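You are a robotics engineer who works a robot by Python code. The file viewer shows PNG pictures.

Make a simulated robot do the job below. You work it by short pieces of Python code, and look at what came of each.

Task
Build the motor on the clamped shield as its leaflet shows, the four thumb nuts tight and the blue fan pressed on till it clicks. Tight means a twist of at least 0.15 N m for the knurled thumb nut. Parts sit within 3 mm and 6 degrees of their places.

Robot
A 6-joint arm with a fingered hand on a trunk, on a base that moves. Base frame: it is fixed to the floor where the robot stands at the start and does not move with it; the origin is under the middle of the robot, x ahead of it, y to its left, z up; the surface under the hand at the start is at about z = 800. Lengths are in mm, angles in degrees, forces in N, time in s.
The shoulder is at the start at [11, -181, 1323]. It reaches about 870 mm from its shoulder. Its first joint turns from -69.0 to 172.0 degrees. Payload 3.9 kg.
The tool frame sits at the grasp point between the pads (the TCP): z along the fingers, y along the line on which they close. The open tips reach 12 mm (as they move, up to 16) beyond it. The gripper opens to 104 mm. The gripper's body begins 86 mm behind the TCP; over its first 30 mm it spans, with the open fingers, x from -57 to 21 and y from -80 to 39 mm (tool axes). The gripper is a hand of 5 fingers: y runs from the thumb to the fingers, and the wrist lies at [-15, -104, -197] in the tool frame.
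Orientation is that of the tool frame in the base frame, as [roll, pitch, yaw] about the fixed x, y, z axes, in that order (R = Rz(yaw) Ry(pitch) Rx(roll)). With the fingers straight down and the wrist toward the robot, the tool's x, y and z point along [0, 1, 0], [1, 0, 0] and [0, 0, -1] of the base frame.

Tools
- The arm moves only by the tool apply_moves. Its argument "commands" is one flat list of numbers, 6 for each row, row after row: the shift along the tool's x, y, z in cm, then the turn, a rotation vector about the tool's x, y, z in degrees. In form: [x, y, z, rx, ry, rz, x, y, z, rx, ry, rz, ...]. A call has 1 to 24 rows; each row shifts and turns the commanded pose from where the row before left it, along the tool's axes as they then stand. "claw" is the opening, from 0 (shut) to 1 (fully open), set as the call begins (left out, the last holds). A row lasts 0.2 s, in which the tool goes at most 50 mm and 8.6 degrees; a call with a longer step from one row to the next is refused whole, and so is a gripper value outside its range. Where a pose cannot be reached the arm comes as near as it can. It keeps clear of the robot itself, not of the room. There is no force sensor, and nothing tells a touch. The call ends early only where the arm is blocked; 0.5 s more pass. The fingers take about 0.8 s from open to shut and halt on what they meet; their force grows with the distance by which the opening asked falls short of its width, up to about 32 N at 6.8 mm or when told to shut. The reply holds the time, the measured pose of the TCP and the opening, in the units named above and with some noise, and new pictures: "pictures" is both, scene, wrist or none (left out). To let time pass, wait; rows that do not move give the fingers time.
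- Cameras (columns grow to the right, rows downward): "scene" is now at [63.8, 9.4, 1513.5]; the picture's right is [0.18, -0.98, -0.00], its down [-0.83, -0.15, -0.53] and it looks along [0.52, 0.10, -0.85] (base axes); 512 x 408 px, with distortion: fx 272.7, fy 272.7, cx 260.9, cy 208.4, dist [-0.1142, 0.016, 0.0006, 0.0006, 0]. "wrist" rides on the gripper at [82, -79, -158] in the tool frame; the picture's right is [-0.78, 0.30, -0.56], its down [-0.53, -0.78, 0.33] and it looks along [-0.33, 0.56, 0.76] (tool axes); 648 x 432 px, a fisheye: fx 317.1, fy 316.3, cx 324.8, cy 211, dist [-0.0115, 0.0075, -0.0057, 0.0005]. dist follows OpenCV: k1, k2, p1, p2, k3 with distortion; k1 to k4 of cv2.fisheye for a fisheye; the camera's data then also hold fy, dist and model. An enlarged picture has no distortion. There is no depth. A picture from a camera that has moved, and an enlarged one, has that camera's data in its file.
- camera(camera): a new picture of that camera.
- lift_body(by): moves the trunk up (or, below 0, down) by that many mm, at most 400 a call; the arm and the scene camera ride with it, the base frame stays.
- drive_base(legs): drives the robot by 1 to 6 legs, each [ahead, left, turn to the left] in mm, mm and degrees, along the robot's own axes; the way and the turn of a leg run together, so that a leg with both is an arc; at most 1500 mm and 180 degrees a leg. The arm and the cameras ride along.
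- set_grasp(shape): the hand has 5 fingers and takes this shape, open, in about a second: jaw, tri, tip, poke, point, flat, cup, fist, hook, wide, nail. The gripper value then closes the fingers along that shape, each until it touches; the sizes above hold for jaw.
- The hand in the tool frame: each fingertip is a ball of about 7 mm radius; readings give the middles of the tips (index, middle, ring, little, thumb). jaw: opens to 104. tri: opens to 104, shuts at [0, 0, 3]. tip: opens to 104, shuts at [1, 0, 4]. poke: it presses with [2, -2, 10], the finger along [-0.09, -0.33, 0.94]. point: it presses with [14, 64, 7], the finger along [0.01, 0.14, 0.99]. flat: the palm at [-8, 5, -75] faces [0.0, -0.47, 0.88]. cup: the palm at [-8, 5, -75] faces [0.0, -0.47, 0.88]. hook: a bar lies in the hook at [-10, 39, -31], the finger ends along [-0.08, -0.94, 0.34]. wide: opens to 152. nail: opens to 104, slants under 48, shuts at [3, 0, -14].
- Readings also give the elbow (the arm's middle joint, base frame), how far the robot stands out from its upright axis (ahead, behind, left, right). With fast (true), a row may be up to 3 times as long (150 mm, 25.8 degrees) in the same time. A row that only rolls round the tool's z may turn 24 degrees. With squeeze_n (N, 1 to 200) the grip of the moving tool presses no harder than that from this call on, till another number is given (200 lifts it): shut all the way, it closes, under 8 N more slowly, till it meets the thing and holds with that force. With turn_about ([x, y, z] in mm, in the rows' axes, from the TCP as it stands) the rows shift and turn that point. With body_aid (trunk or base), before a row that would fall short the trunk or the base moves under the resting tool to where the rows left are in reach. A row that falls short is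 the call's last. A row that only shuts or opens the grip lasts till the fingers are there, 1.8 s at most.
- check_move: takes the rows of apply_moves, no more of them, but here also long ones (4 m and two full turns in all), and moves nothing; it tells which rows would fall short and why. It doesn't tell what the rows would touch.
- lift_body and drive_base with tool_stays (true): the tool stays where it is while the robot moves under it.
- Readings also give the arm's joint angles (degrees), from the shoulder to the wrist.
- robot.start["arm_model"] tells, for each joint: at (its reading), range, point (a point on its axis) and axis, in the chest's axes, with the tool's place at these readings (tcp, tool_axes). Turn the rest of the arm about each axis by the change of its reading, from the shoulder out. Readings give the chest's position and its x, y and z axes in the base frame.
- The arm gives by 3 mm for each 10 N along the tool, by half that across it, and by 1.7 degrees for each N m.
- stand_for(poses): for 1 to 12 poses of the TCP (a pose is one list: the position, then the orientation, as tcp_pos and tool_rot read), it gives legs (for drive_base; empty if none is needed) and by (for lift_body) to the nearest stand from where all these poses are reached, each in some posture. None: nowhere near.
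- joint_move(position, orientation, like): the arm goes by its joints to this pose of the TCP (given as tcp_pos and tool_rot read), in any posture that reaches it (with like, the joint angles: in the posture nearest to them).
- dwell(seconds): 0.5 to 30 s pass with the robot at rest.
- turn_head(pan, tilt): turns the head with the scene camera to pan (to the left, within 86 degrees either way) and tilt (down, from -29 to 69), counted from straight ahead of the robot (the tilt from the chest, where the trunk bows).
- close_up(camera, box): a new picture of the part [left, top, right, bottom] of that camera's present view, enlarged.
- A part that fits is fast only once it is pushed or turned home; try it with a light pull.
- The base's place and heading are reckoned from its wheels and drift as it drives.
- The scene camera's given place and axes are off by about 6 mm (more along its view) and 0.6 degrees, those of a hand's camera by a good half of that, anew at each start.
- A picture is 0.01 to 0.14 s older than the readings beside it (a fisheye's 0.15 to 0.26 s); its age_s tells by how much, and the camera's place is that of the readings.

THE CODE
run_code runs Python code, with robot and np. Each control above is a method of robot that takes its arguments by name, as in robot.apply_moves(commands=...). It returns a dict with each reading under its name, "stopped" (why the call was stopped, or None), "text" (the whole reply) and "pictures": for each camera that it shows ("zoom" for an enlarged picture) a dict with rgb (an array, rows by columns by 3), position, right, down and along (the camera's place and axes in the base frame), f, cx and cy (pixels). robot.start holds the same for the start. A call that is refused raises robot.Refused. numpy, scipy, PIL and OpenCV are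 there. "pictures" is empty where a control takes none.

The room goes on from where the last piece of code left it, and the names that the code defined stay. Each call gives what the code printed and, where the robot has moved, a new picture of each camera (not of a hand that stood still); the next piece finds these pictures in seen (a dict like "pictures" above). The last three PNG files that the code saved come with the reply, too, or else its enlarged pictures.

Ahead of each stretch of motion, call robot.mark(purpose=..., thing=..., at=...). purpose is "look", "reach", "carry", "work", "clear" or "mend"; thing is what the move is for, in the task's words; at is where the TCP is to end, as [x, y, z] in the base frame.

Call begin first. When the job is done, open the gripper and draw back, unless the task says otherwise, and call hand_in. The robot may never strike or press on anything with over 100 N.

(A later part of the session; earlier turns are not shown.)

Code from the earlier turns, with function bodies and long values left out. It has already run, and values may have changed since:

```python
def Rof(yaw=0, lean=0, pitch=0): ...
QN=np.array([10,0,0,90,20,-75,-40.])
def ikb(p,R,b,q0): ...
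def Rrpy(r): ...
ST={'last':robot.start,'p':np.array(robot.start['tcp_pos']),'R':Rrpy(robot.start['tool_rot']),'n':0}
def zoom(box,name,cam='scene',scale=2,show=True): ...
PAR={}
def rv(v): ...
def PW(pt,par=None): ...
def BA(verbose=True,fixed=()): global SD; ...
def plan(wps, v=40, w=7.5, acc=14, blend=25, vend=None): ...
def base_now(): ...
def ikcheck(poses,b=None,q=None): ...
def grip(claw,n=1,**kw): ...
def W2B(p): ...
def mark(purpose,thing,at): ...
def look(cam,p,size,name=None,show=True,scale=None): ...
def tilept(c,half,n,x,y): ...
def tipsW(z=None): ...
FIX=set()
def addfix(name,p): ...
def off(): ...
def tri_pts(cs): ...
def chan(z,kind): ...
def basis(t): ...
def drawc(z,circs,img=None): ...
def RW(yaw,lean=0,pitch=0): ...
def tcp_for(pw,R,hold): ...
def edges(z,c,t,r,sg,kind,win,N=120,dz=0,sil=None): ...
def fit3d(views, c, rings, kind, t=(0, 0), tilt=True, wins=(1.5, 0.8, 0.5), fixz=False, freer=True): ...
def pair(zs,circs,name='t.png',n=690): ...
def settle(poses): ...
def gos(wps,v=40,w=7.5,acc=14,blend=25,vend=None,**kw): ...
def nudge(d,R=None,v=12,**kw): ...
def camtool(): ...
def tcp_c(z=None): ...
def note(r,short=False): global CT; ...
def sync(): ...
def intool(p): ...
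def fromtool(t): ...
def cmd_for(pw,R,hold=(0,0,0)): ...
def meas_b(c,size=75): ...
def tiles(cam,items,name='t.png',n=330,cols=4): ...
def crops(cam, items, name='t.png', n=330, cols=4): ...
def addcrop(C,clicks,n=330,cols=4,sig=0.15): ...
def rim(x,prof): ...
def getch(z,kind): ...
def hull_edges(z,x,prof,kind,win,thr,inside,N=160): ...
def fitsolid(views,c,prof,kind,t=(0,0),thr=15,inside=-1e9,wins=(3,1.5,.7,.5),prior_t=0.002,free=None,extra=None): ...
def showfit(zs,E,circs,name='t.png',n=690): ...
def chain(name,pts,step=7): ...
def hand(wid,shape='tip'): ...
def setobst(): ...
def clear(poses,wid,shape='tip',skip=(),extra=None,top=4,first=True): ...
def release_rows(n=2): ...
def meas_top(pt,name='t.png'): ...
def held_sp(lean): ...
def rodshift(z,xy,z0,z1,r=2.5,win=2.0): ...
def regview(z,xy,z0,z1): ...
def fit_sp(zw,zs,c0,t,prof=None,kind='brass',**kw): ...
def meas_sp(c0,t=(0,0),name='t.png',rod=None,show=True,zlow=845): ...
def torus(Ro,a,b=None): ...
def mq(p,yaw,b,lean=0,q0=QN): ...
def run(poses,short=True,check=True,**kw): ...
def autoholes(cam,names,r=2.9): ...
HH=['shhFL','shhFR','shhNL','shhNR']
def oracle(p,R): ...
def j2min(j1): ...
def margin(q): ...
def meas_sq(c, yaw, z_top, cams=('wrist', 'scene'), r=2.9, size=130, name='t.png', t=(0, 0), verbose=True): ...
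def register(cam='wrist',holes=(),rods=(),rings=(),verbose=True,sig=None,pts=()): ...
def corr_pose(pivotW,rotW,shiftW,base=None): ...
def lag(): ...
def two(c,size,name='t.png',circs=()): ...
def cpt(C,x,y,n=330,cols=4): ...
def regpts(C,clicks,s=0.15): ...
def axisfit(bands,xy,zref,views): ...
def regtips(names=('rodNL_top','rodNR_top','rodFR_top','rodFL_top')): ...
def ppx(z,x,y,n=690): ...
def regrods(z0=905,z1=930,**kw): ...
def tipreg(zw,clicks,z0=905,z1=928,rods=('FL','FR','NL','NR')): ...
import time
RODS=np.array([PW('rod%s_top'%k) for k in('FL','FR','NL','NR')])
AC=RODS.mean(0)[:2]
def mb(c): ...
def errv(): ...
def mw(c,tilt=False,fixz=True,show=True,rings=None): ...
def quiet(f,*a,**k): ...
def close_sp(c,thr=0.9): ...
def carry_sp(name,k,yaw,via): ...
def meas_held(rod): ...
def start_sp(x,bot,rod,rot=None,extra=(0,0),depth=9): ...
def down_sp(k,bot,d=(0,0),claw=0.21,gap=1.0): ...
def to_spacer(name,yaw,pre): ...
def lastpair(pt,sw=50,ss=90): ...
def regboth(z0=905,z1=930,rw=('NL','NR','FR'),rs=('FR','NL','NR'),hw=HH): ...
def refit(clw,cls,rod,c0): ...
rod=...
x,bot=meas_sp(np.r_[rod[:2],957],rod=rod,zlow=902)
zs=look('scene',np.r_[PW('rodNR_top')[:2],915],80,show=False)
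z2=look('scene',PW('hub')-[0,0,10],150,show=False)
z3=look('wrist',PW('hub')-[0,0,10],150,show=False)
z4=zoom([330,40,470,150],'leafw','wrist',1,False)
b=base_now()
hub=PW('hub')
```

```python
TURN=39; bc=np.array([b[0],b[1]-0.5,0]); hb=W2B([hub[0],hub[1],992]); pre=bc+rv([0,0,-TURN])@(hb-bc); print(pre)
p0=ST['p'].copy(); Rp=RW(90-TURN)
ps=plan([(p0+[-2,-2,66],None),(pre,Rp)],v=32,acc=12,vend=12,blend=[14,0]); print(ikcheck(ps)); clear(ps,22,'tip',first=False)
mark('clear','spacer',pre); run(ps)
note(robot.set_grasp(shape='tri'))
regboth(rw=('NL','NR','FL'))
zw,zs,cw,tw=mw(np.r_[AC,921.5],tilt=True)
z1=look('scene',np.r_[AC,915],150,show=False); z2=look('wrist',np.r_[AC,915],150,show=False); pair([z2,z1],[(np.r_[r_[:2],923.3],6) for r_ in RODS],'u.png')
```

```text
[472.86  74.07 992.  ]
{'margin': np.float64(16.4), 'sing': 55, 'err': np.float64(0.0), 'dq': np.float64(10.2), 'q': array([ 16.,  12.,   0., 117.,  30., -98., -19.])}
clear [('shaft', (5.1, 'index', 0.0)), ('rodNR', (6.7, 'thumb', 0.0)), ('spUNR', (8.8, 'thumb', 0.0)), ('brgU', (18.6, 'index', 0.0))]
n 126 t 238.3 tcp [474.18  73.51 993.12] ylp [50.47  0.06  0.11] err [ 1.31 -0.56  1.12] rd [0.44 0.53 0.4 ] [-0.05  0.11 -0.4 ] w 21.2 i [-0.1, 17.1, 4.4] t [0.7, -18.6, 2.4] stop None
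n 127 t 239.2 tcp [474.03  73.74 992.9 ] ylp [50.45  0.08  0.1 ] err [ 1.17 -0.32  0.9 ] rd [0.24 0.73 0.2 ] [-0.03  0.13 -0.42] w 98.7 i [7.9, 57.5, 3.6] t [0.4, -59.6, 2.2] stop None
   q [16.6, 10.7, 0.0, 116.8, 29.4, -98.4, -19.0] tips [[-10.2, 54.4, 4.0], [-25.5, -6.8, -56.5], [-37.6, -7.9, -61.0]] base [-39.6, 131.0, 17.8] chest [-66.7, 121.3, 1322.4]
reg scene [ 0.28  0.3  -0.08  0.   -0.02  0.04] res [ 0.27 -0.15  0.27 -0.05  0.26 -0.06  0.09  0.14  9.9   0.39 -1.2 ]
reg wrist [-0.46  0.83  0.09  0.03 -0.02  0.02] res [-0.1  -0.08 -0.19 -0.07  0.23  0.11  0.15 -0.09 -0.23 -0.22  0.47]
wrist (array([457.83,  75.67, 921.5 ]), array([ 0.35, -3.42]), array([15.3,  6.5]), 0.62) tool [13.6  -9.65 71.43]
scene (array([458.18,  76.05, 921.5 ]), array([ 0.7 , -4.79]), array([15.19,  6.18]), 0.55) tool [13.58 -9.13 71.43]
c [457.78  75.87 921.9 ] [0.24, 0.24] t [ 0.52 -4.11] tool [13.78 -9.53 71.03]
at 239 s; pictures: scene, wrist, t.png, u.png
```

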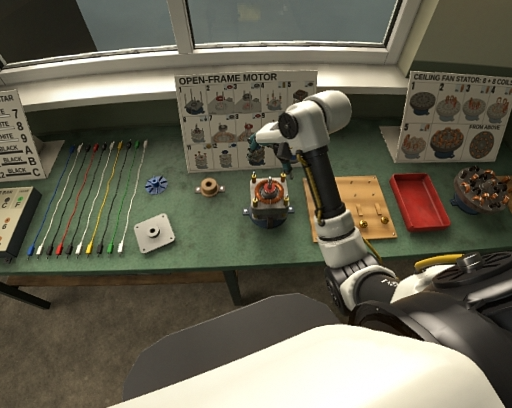

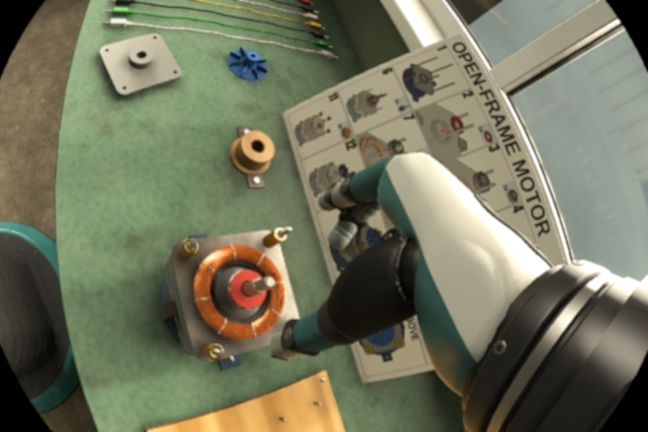

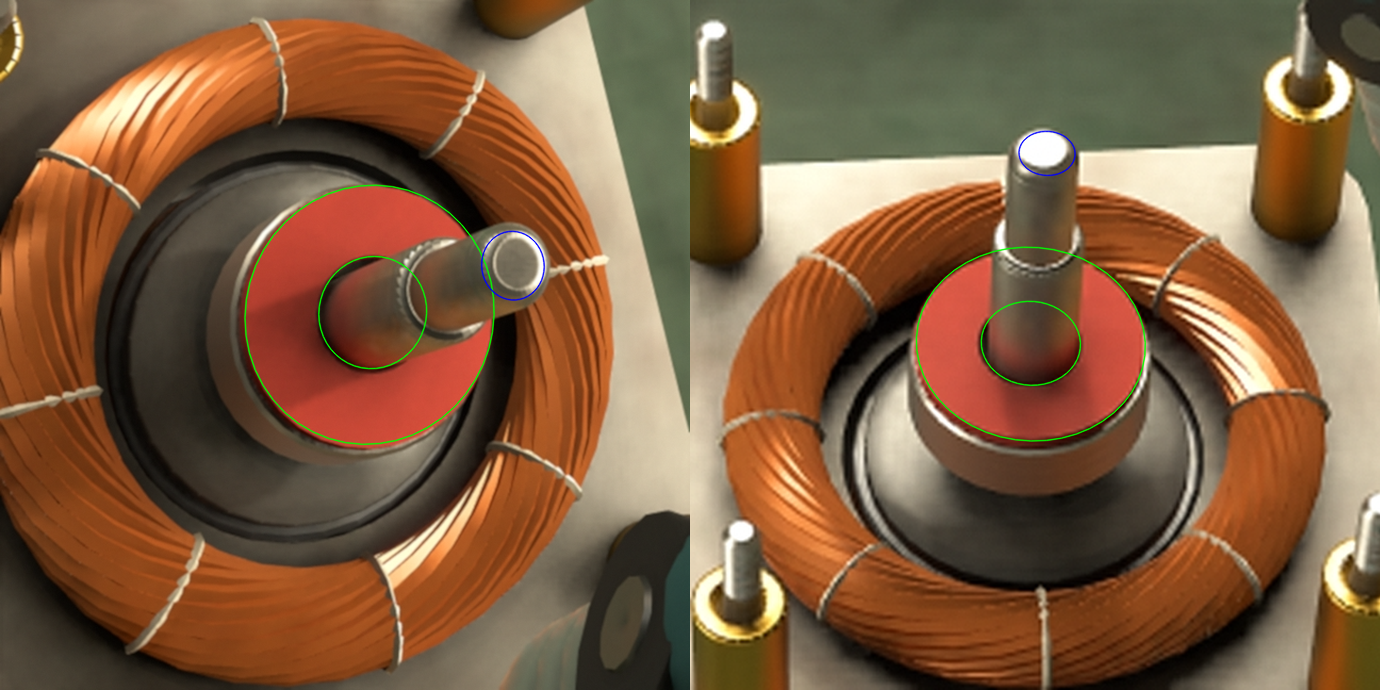

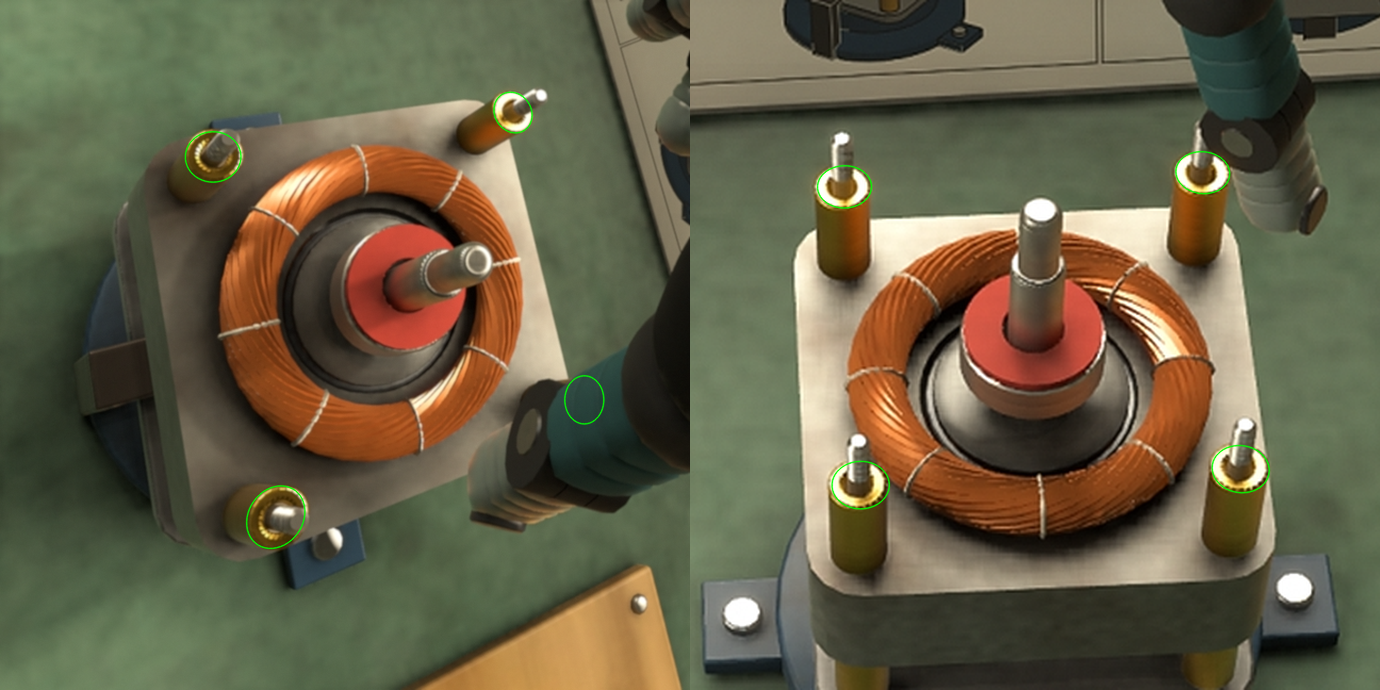

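```python
print(errv())
PRE=dict(p=ST['p'].copy(),R=ST['R'].copy(),b=np.array(ST['last']['robot x, y, heading']),rd=np.array(ST['last']['tcp_pos']),rR=Rrpy(ST['last']['tool_rot']))
def drive(legs):
    p0,R0_,b0=ST['p'].copy(),ST['R'].copy(),np.array(ST['last']['robot x, y, heading'])
    r=robot.drive_base(legs=legs); ST['stand']+=1; PAR['s:%d'%ST['stand']]=PAR['s:%d'%(ST['stand']-1)].copy()
    b1=np.array(r['robot x, y, heading']); Q=rv([0,0,b1[2]-b0[2]])
    ST['p']=np.r_[b1[:2],0]+Q@(p0-np.r_[b0[:2],0]); ST['R']=Q@R0_
    note(r); return r
mark('reach','top shield',W2B([hub[0],hub[1],826]))
drive([[0,0,TURN]])
C=crops('scene',[(h,12) for h in HH]+[('rod%s_top'%k,12) for k in('FL','FR','NL','NR')]+[('fan',40),('hub',30)],'t.png')
```

```text
[0.7  0.2  0.55]
n 128 t 241.5 tcp [395.44 415.24 992.37] ylp [89.88  0.15  0.04] err [ 5.2  -1.4   0.37] rd [ 4.36 -2.34  0.  ] [-0.04  0.15 -0.49] w 101.5 i [9.3, 57.7, 3.5] t [-0.1, -59.5, 2.4] stop None
   q [16.6, 10.7, 0.0, 116.8, 29.4, -98.4, -19.0] tips [[-9.5, 58.8, 3.3], [-25.5, -6.8, -56.5], [-37.6, -7.9, -61.0]] base [-41.4, 134.6, 57.3] chest [-53.2, 106.2, 1323.0]
at 242 s; pictures: scene, wrist, t.png
```

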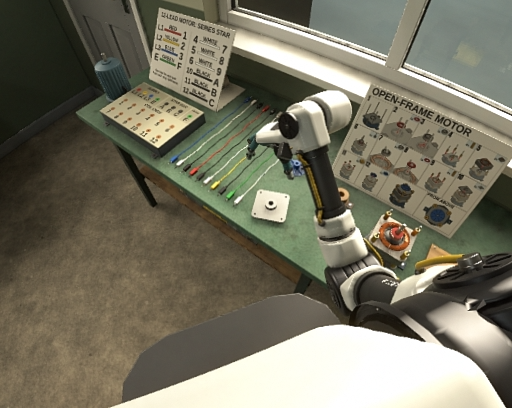

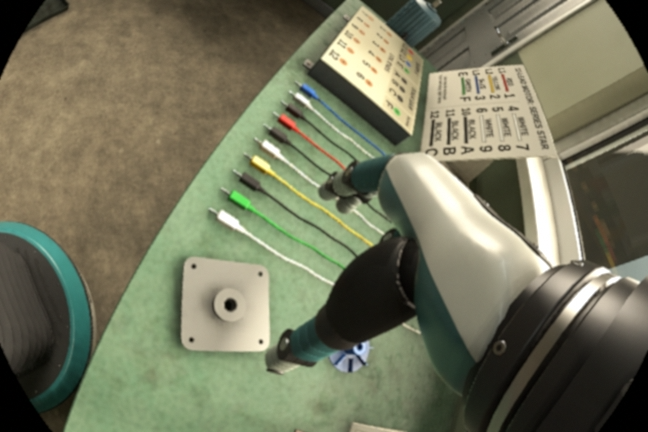

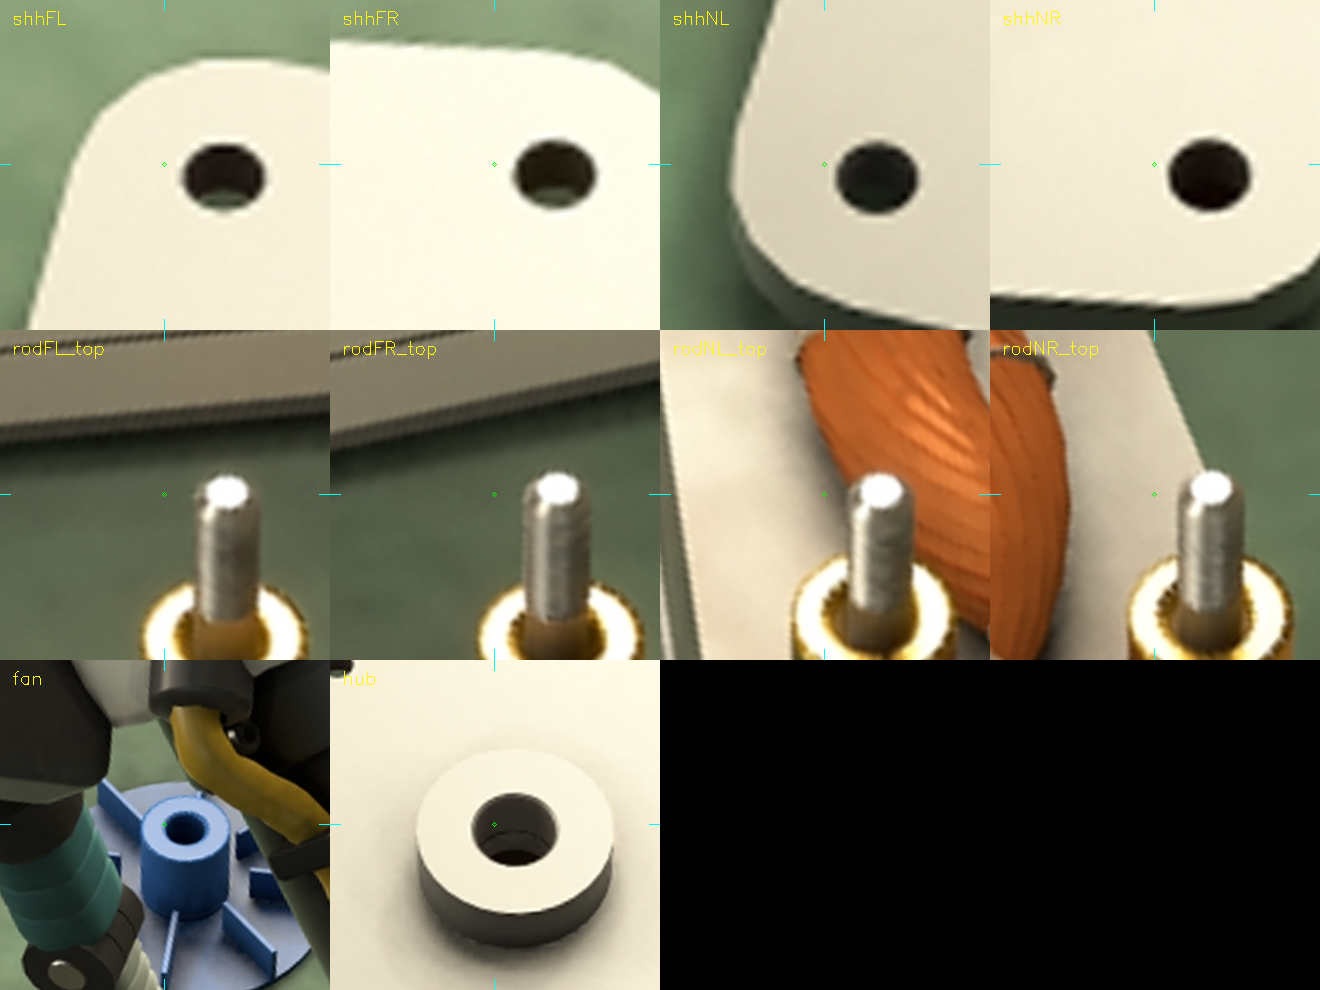

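```python
addcrop(C,[(224,177),(555,174),(877,178),(1209,175),(227,492),(558,489),(881,490),(1211,488)])
BA(False,FIX)
hub=PW('hub'); R=RW(90); tgt=cmd_for([hub[0],hub[1],850],R)
ps=settle(plan([(tgt,R)],v=42,acc=12,vend=10)); print(ikcheck(ps))
run(ps,claw=0.48,short=False)
def fit_hub(c,show=True,z0=None):
    zw=look('wrist',c,130,show=False);zs=look('scene',c,140,show=False); out=[]
    for z in(zw,zs):
        a=fit3d([z],c,[(7.6,1)],'log',tilt=False,fixz=True,wins=(3,1.5,.8,.5)); out.append(a); print(z['cam'],a,'tool',intool(a[0]))
    return zw,zs,out
zw,zs,out=fit_hub(hub); pair([zw,zs],[(hub,7.6),(hub,17.5)]+[(PW(h),2.9) for h in HH])
```

```text
BA rms 0.44 worst [('w1_ba', 'sp1', np.float64(2.0)), ('s_b8', 'sp1', np.float64(1.8)), ('w_rot', 'sthFR', np.float64(1.7)), ('w_rot', 'rodFL_top', np.float64(1.6))]
   m:scene [-3.92  3.82  7.96  0.52 -0.09 -0.98] +- [1.18 1.   1.82 0.06 0.09 0.11]
   m:wrist [ 5.04 -0.46 -1.88  0.    0.07  0.1 ] +- [0.66 0.64 1.09 0.08 0.08 0.11]
   s:1 [ 0.94 -2.15  0.02] +- [0.59 0.59 0.06]
   s:2 [ 0.99 -1.52  0.06] +- [0.82 0.85 0.07]
   s:3 [0.61 0.7  0.13] +- [0.57 0.58 0.06]
   s:4 [1.03 4.97 0.45] +- [1.21 1.15 0.08]
{'margin': np.float64(12.7), 'sing': 72, 'err': np.float64(0.0), 'dq': np.float64(5.3), 'q': array([  6.,  10.,   0., 101.,  29., -75., -29.])}
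n 129 t 243.4 tcp [399.48 402.72 851.9 ] ylp [89.4   0.3   0.16] err [ 3.76 -2.55  1.7 ] rd [ 3.38 -3.97  1.4 ] [-0.16  0.3  -0.14] w 49.3 i [8.9, 31.7, 4.0] t [-0.4, -32.1, 3.2] stop None
   q [6.8, 9.9, 0.0, 101.5, 28.5, -75.7, -29.3] tips [[-9.4, 32.7, 4.4], [-25.5, -6.8, -56.5], [-37.6, -7.9, -61.0]] base [-41.4, 134.6, 57.3] chest [-53.4, 106.1, 1323.0]
wrist (array([395.42, 411.04, 825.62]), array([-0.,  0.]), array([7.26]), 0.79) tool [ 2.34  3.83 26.29]
scene (array([394.03, 410.43, 825.62]), array([ 0., -0.]), array([7.68]), 0.84) tool [ 3.73  3.22 26.3 ]
at 243 s; pictures: scene, wrist, t.png
```

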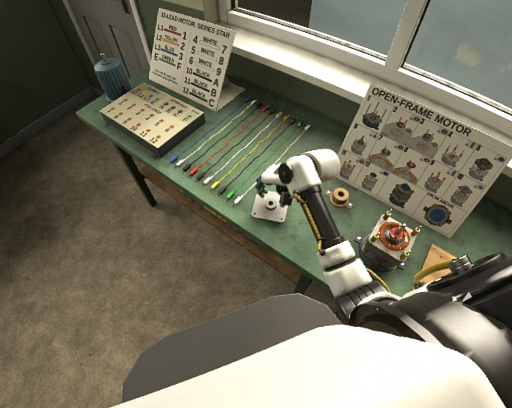

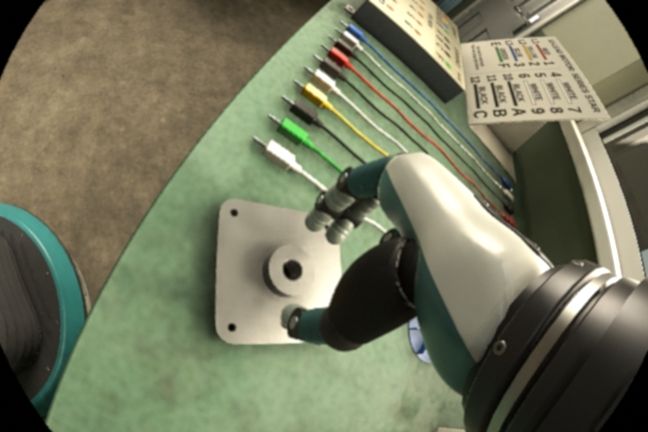

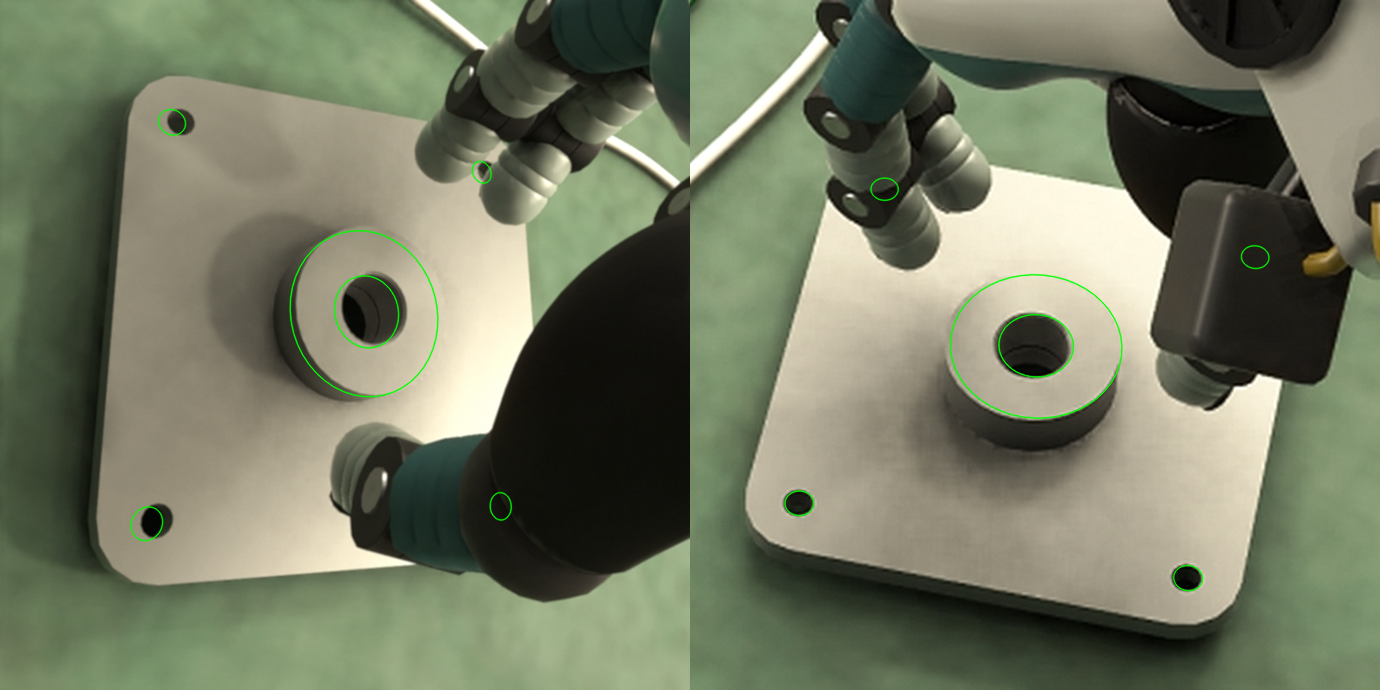

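```python
ST['p']=ST['p']+[3.8,-2.7,0.8]
d=register('wrist',['shhNL','shhNR'],[],rings=[(np.r_[np.mean([PW(h)[:2] for h in HH],0),825.62],[(7.5,1)],'log')],sig=[1.2,1.2,1.2,.1,.1,.1])
hubc=np.r_[np.mean([PW(h)[:2] for h in HH],0),825.62]; tl=intool(hubc-d[:3]); print('hub in tool',tl)
want=np.array([-0.3,-0.6,0.0])
dd=ST['Rm']@(tl-want)+0.3*errv(); print(dd)
tgt=ST['p']+dd
run(settle(plan([(tgt+[0,0,12],None),(tgt,None)],v=12,acc=8,vend=4,blend=[6,0])))
d=register('wrist',['shhNL','shhNR'],[],rings=[(hubc,[(7.5,1)],'log')],sig=[1.2,1.2,1.2,.1,.1,.1]); print('hub in tool',intool(hubc-d[:3]),tipsW()[[0,1,4]]+d[:3])
zw,zs=two(hubc,90,circs=[(hubc,7.5),(hubc,17.5)])
```

```text
shhNL [1.61 1.14 0.  ] [2.98] 1.0 True
   shhNR [1.54 1.16 0.  ] [2.97] 0.93 True
   [394.14 410.2  825.62] [1.22 0.78 0.  ] [7.37] 1.0 True
reg wrist [-1.53 -1.09  0.23 -0.01 -0.    0.01] res [-0.53  0.16 -0.39  0.18  0.87 -0.34]
hub in tool [ 2.08  4.09 26.51]
[ -2.54   4.47 -26.28]
n 130 t 245.2 tcp [396.43 407.29 824.59] ylp [89.31  0.14  0.05] err [-0.55  0.26 -0.13] rd [-0.98 -0.64  1.08] [-0.04  0.14 -0.23] w 49.3 i [8.9, 31.7, 4.0] t [-0.4, -32.1, 3.2] stop None
   shhNL [-0.28  1.26  0.  ] [2.99] 1.0 True
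   shhNR [-0.48  1.32  0.  ] [2.97] 0.95 True
   [394.14 410.2  825.62] [-0.81  0.85  0.  ] [7.38] 0.99 True
reg wrist [ 0.32 -1.32  0.47 -0.01 -0.01  0.02] res [-0.57  0.28 -0.14  0.17  0.95 -0.3 ]
hub in tool [ 0.98 -0.31 -0.56] [[385.86 441.33 822.25]
 [404.16 442.28 821.78]
 [395.   377.51 823.13]]
at 245 s; pictures: scene, wrist, t.png
```

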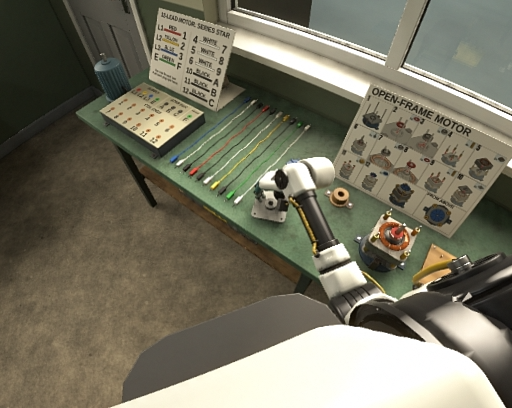

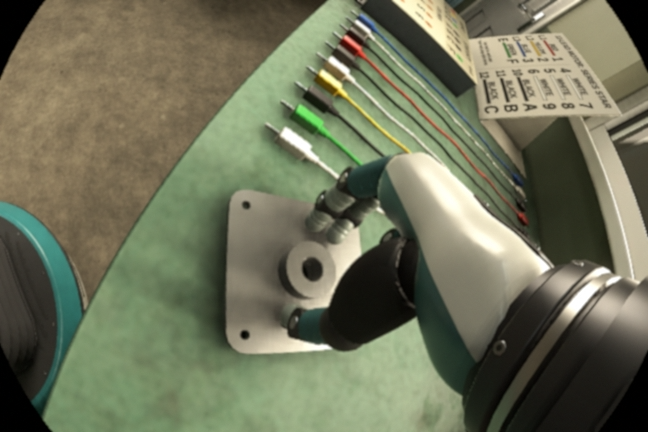

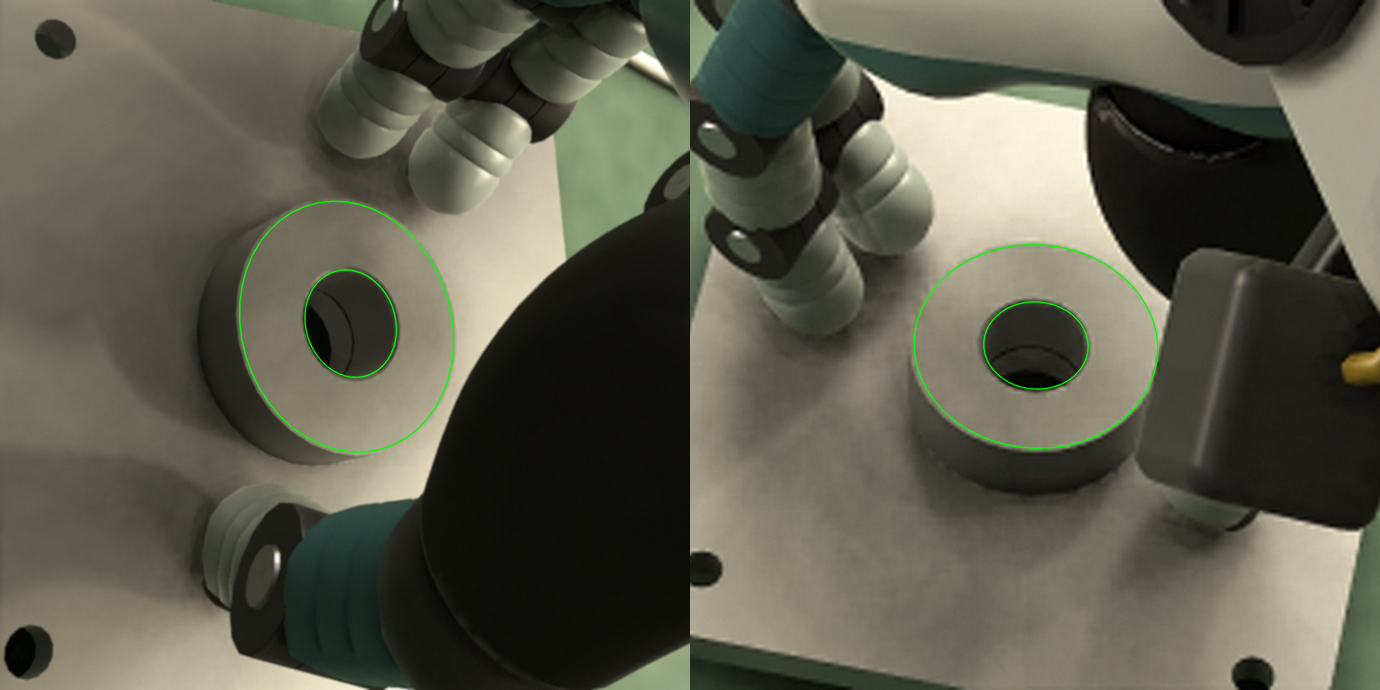

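```python
grip(0,squeeze_n=20); print(ST['last']['fingertips'])
zw,zs=two(hubc,130,circs=[(hubc,7.5),(hubc,17.5)]+[(PW(h),2.9) for h in HH])
```

```text
n 131 t 246.9 tcp [396.13 407.21 824.41] ylp [89.33  0.17  0.01] err [-0.84  0.17 -0.31] rd [-1.28 -0.64  0.88] [-0.01  0.17 -0.22] w 27.3 i [8.8, 20.0, 3.7] t [-0.1, -22.8, 2.8] stop None
[[8.8, 20.0, 3.7], [-9.6, 20.8, 4.2], [-25.0, -6.4, -60.9], [-36.7, -8.0, -67.2], [-0.1, -22.8, 2.8]]
at 247 s; pictures: scene, wrist, t.png
```

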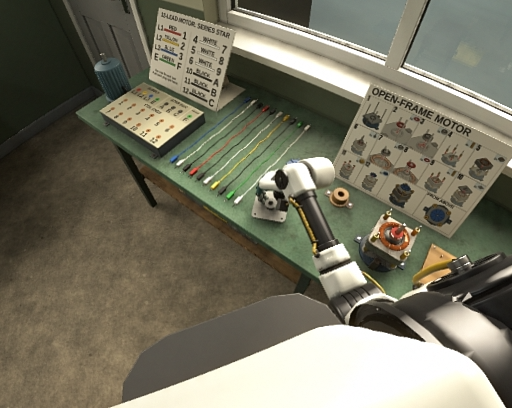

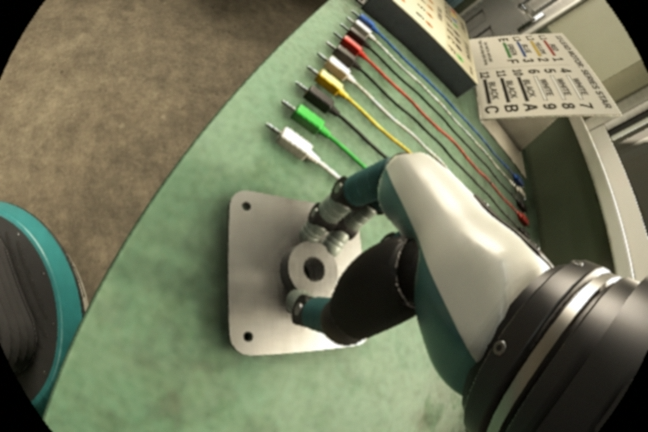

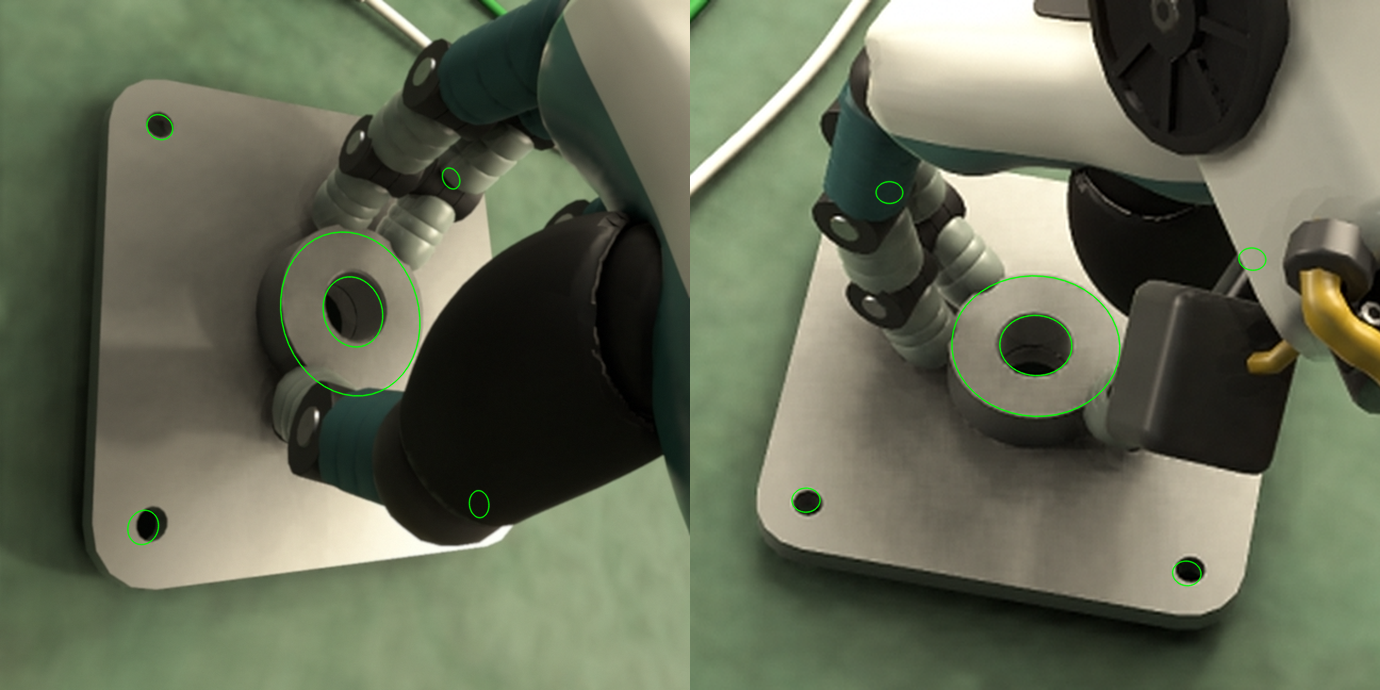

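```python
def yrange(p,b,y0=45,step=7.5,lean=0,mm=3,ss=24):
    best=None
    for ys_ in (y0,y0+30,y0-30):
        q0,e,s=ikb(np.array(p,float),Rof(ys_,lean),b,QN)
        if e<.5 and margin(q0)>mm and s>ss: best=ys_;break
    if best is None: return (0,0)
    out=[]
    for sg in(-1,1):
        q=q0;y=best
        while abs(y-best)<250:
            qq,e,s=ikb(np.array(p,float),Rof(y+sg*step,lean),b,q)
            if e>.5 or margin(qq)<mm or s<ss: break
            q=qq;y+=sg*step
        out.append(y)
    return tuple(out)
t0=time.time(); res=[]
for x in (-120,-80,-40):
  for y in (130,200,270):
    for h in (10,18,26,34):
        bb=(x,y,h,0)
        rr=[yrange([r_[0],r_[1],940],bb,step=12) for r_ in RODS]; w=[b_-a_ for a_,b_ in rr]
        n4=max(mq([396,-267,822],yw,bb) for yw in(-15,30,60)); n4h=max(mq([400,-240,880],yw,bb) for yw in(-15,30,60,80))
        res.append((min(w),np.mean(w),bb,rr,n4,n4h))
res.sort(key=lambda r:-r[1]-r[0])
for r in res[:20]: print(r)
print(time.time()-t0)
```

```text
(180, np.float64(198.0), (-120, 270, 18, 0), [(-111, 105), (-123, 93), (-75, 105), (-75, 105)], np.float64(13.0), np.float64(11.0))
(180, np.float64(195.0), (-120, 200, 26, 0), [(-87, 117), (-87, 117), (-75, 117), (-63, 117)], np.float64(10.0), np.float64(7.0))
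(180, np.float64(186.0), (-120, 130, 34, 0), [(-75, 117), (-75, 117), (-63, 117), (-51, 129)], np.float64(8.0), np.float64(-2.0))
(120, np.float64(174.0), (-80, 270, 18, 0), [(-87, 105), (-87, 105), (-15, 105), (-75, 117)], np.float64(10.0), np.float64(7.0))
(96, np.float64(183.0), (-120, 130, 26, 0), [(-111, 129), (-87, 117), (21, 117), (-75, 117)], np.float64(15.0), np.float64(11.0))
(96, np.float64(180.0), (-120, 200, 18, 0), [(-111, 105), (-123, 105), (9, 105), (-75, 105)], np.float64(20.0), np.float64(13.0))
(96, np.float64(165.0), (-120, 270, 10, 0), [(-99, 93), (-111, 81), (-3, 93), (-87, 93)], np.float64(20.0), np.float64(24.0))
(84, np.float64(153.0), (-80, 270, 10, 0), [(-27, 105), (-111, 105), (9, 93), (-87, 93)], np.float64(19.0), np.float64(18.0))
(84, np.float64(144.0), (-80, 130, 34, 0), [(-63, 117), (-63, 129), (9, 129), (-57, 27)], np.float64(-21.0), -99)
(84, np.float64(132.0), (-80, 200, 18, 0), [(-15, 105), (-87, 105), (21, 105), (-27, 105)], np.float64(14.0), np.float64(12.0))
(72, np.float64(138.0), (-40, 200, 26, 0), [(-75, 117), (-63, 117), (9, 117), (-57, 15)], np.float64(8.0), -99)
(48, np.float64(156.0), (-120, 270, 26, 0), [(-87, 117), (-87, 105), (-63, 117), (75, 123)], np.float64(4.0), np.float64(-2.0))
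(72, np.float64(129.0), (-80, 130, 26, 0), [(-15, 117), (-75, 117), (33, 105), (-3, 117)], np.float64(10.0), np.float64(3.0))
(72, np.float64(123.0), (-120, 130, 18, 0), [(9, 105), (-111, 105), (33, 105), (-3, 105)], np.float64(29.0), np.float64(22.0))
(72, np.float64(120.0), (-40, 130, 26, 0), [(21, 117), (-75, 117), (45, 117), (9, 129)], np.float64(1.0), -99)
(72, np.float64(120.0), (-40, 270, 10, 0), [(-3, 93), (-87, 93), (21, 93), (-27, 105)], np.float64(15.0), np.float64(12.0))
(72, np.float64(117.0), (-40, 200, 18, 0), [(9, 105), (-75, 105), (33, 105), (-3, 117)], np.float64(13.0), np.float64(10.0))
(48, np.float64(138.0), (-80, 200, 26, 0), [(-75, 117), (-75, 117), (-3, 117), (75, 123)], np.float64(9.0), np.float64(6.0))
(48, np.float64(132.0), (-40, 270, 18, 0), [(-75, 105), (-75, 105), (-3, 117), (75, 123)], np.float64(11.0), np.float64(7.0))
(60, np.float64(111.0), (-120, 200, 10, 0), [(9, 93), (-99, 93), (33, 93), (-15, 93)], np.float64(28.0), np.float64(32.0))
18.191163778305054
at 247 s; pictures: none, as the robot has not moved
```

```python
t0=time.time(); res=[]
for x in (-190,-165,-140,-115):
  for y in (170,220,270):
    for h in (14,18,22,26):
      for dz in (0,):
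        bb=(x,y,h,dz)
        rr=[yrange([r_[0],r_[1],940],bb,step=10,y0=20) for r_ in RODS]; w=[b_-a_ for a_,b_ in rr]
        n4=max(mq([396,-267,822],yw,bb) for yw in(-30,-15,0,30,60)); n4h=max(mq([400,-240,880],yw,bb) for yw in(-30,-15,0,30,60,80))
        sh_=min(mq([*AC,941],66,bb),mq([*AC,1000],66,bb))
        res.append((min(w),np.mean(w),bb,rr,n4,n4h,sh_))
res.sort(key=lambda r:-r[1]-r[0])
for r in res[:16]: print(r)
print(time.time()-t0)
```

```text
(190, np.float64(205.0), (-140, 220, 22, 0), [(-110, 110), (-120, 100), (-80, 110), (-80, 110)], np.float64(21.0), np.float64(8.0), np.float64(27.0))
(190, np.float64(202.5), (-115, 270, 18, 0), [(-110, 110), (-110, 100), (-80, 110), (-80, 110)], np.float64(19.0), np.float64(11.0), np.float64(27.0))
(190, np.float64(200.0), (-140, 270, 22, 0), [(-110, 100), (-120, 90), (-80, 110), (-80, 110)], np.float64(16.0), np.float64(9.0), np.float64(25.0))
(190, np.float64(197.5), (-140, 270, 18, 0), [(-110, 100), (-110, 90), (-80, 110), (-80, 110)], np.float64(20.0), np.float64(18.0), np.float64(25.0))
(190, np.float64(195.0), (-165, 220, 26, 0), [(-100, 100), (-110, 90), (-80, 110), (-80, 110)], np.float64(19.0), np.float64(6.0), np.float64(27.0))
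(190, np.float64(192.5), (-165, 170, 26, 0), [(-90, 100), (-100, 100), (-80, 110), (-80, 110)], np.float64(24.0), np.float64(10.0), np.float64(27.0))
(190, np.float64(190.0), (-165, 270, 26, 0), [(-100, 90), (-110, 80), (-80, 110), (-80, 110)], np.float64(14.0), np.float64(7.0), np.float64(22.0))
(180, np.float64(200.0), (-140, 220, 26, 0), [(-110, 110), (-100, 110), (-70, 110), (-70, 120)], np.float64(16.0), np.float64(7.0), np.float64(24.0))
(180, np.float64(197.5), (-140, 170, 26, 0), [(-100, 110), (-100, 110), (-70, 110), (-70, 120)], np.float64(21.0), np.float64(9.0), np.float64(29.0))
(180, np.float64(195.0), (-115, 220, 26, 0), [(-90, 120), (-90, 110), (-70, 120), (-60, 120)], np.float64(11.0), np.float64(6.0), np.float64(20.0))
(180, np.float64(195.0), (-115, 270, 22, 0), [(-90, 120), (-100, 110), (-70, 110), (-70, 110)], np.float64(14.0), np.float64(5.0), np.float64(22.0))
(180, np.float64(187.5), (-165, 270, 22, 0), [(-100, 90), (-100, 80), (-80, 110), (-80, 110)], np.float64(17.0), np.float64(14.0), np.float64(27.0))
(180, np.float64(187.5), (-140, 270, 14, 0), [(-100, 90), (-100, 80), (-90, 100), (-90, 100)], np.float64(23.0), np.float64(26.0), np.float64(20.0))
(180, np.float64(185.0), (-165, 220, 22, 0), [(-90, 90), (-100, 80), (-80, 110), (-80, 110)], np.float64(23.0), np.float64(18.0), np.float64(25.0))
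(170, np.float64(185.0), (-165, 270, 18, 0), [(-90, 80), (-100, 70), (-90, 110), (-90, 110)], np.float64(20.0), np.float64(22.0), np.float64(23.0))
(170, np.float64(182.5), (-190, 270, 26, 0), [(-90, 80), (-100, 70), (-80, 110), (-90, 110)], np.float64(14.0), np.float64(11.0), np.float64(24.0))
31.79327917098999
at 247 s; pictures: none, as the robot has not moved
```

```python
HS=np.array([0.3,-0.6,-0.4])
mark('carry','top shield',W2B([*AC,941.3]))
p0=ST['p'].copy(); e=np.r_[p0[:2]+[14,-6],1002]
ps=plan([(p0+[0,0,40],None),(e,RW(97))],v=36,acc=7,vend=12,blend=[20,0]); print(ikcheck(ps))
run(ps); print(ST['last']['fingertips'])
zw=look('wrist',fromtool([0,0,12]),140,show=False); zs=look('scene',fromtool([0,0,12]),150,show=False); pair([zw,zs],[(fromtool(HS),17.5)])
```

```text
{'margin': np.float64(12.2), 'sing': 70, 'err': np.float64(0.0), 'dq': np.float64(4.4), 'q': array([ 17.,  21.,   0., 116.,  43., -96., -20.])}
n 132 t 249.3 tcp [ 409.64  400.78 1001.8 ] ylp [96.05  0.31  0.09] err [-1.34 -0.25 -0.2 ] rd [-2.08 -0.24 -0.9 ] [-0.12  0.3  -0.49] w 26.0 i [8.8, 20.0, 3.7] t [-0.1, -22.8, 2.8] stop None
[[8.8, 20.0, 3.7], [-9.6, 20.8, 4.2], [-25.4, -3.7, -66.1], [-36.9, -6.2, -70.7], [-0.1, -22.8, 2.8]]
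at 249 s; pictures: scene, wrist, t.png
```

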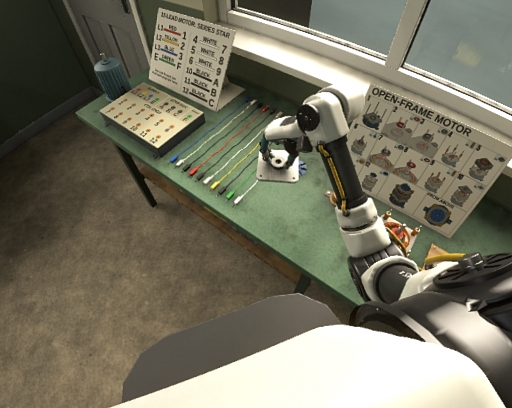

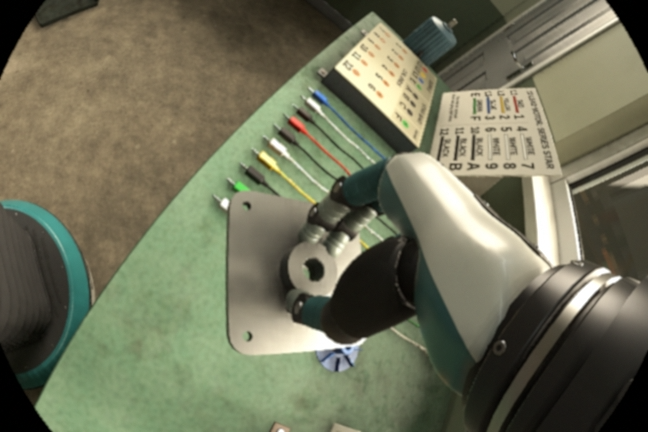

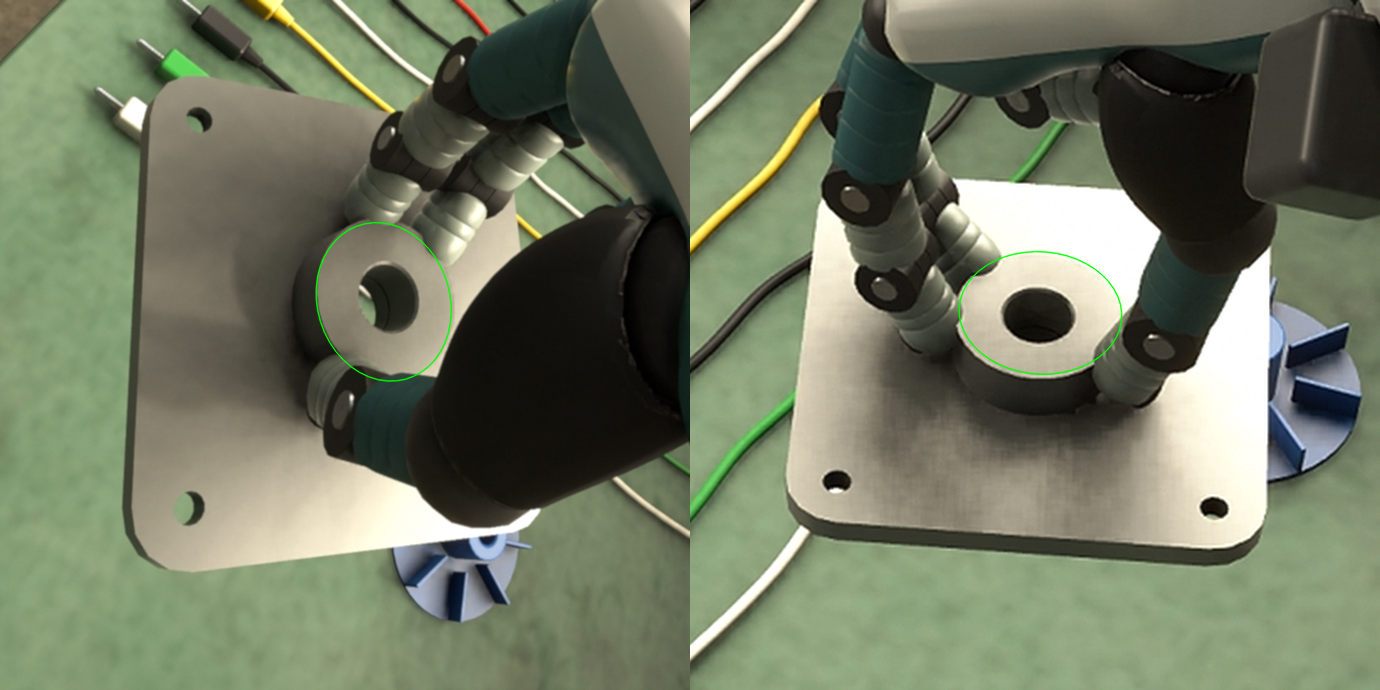

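```python
drive([[-16,131,-36.5]])
C=crops('scene',[('rod%s_top'%k,16) for k in('FL','FR','NL','NR')]+[('shaft',16),('fan',40),('n1',24),('n2',24),('n3',24),('n4',24),('screwL',20),('screwR',20)],'t.png')
print([k for k in PAR if k.startswith('xy:')])
```

```text
n 133 t 251.5 tcp [ 385.47  179.69 1000.47] ylp [60.25  0.47  0.08] err [-0.17 -2.9  -1.53] rd [ 0.56 -2.89 -1.7 ] [ 0.16  0.45 -0.6 ] w 25.9 i [8.8, 20.0, 3.7] t [-0.1, -22.8, 2.8] stop None
   q [17.1, 18.9, 0.0, 116.3, 41.0, -97.6, -20.2] tips [[-9.6, 20.8, 4.2], [-25.4, -3.7, -66.1], [-36.9, -6.2, -70.7]] base [-137.2, 230.2, 21.6] chest [-160.3, 210.0, 1322.5]
['xy:brg1', 'xy:brg2', 'xy:bscrew1', 'xy:bscrew2', 'xy:bscrew3', 'xy:bscrew4', 'xy:n1', 'xy:n2', 'xy:n3', 'xy:n4', 'xy:rodFL', 'xy:rodFR', 'xy:rodNL', 'xy:rodNR', 'xy:screwR', 'xy:seat', 'xy:sp1', 'xy:sp2', 'xy:sp3', 'xy:sp5', 'xy:sp6', 'xy:sp7', 'xy:sp8', 'xy:w1', 'xy:w2', 'xy:fix_i3', 'xy:fix_t3', 'xy:hub', 'xy:screwL', 'xy:shhFL', 'xy:shhFR', 'xy:shhNL', 'xy:shhNR', 'xy:sthFL', 'xy:sthFR', 'xy:sthNL', 'xy:sthNR', 'xy:collar', 'xy:fan', 'xy:rscrew', 'xy:rtop', 'xy:shaft', 'xy:step', 'xy:sp4']
at 252 s; pictures: scene, wrist, t.png
```

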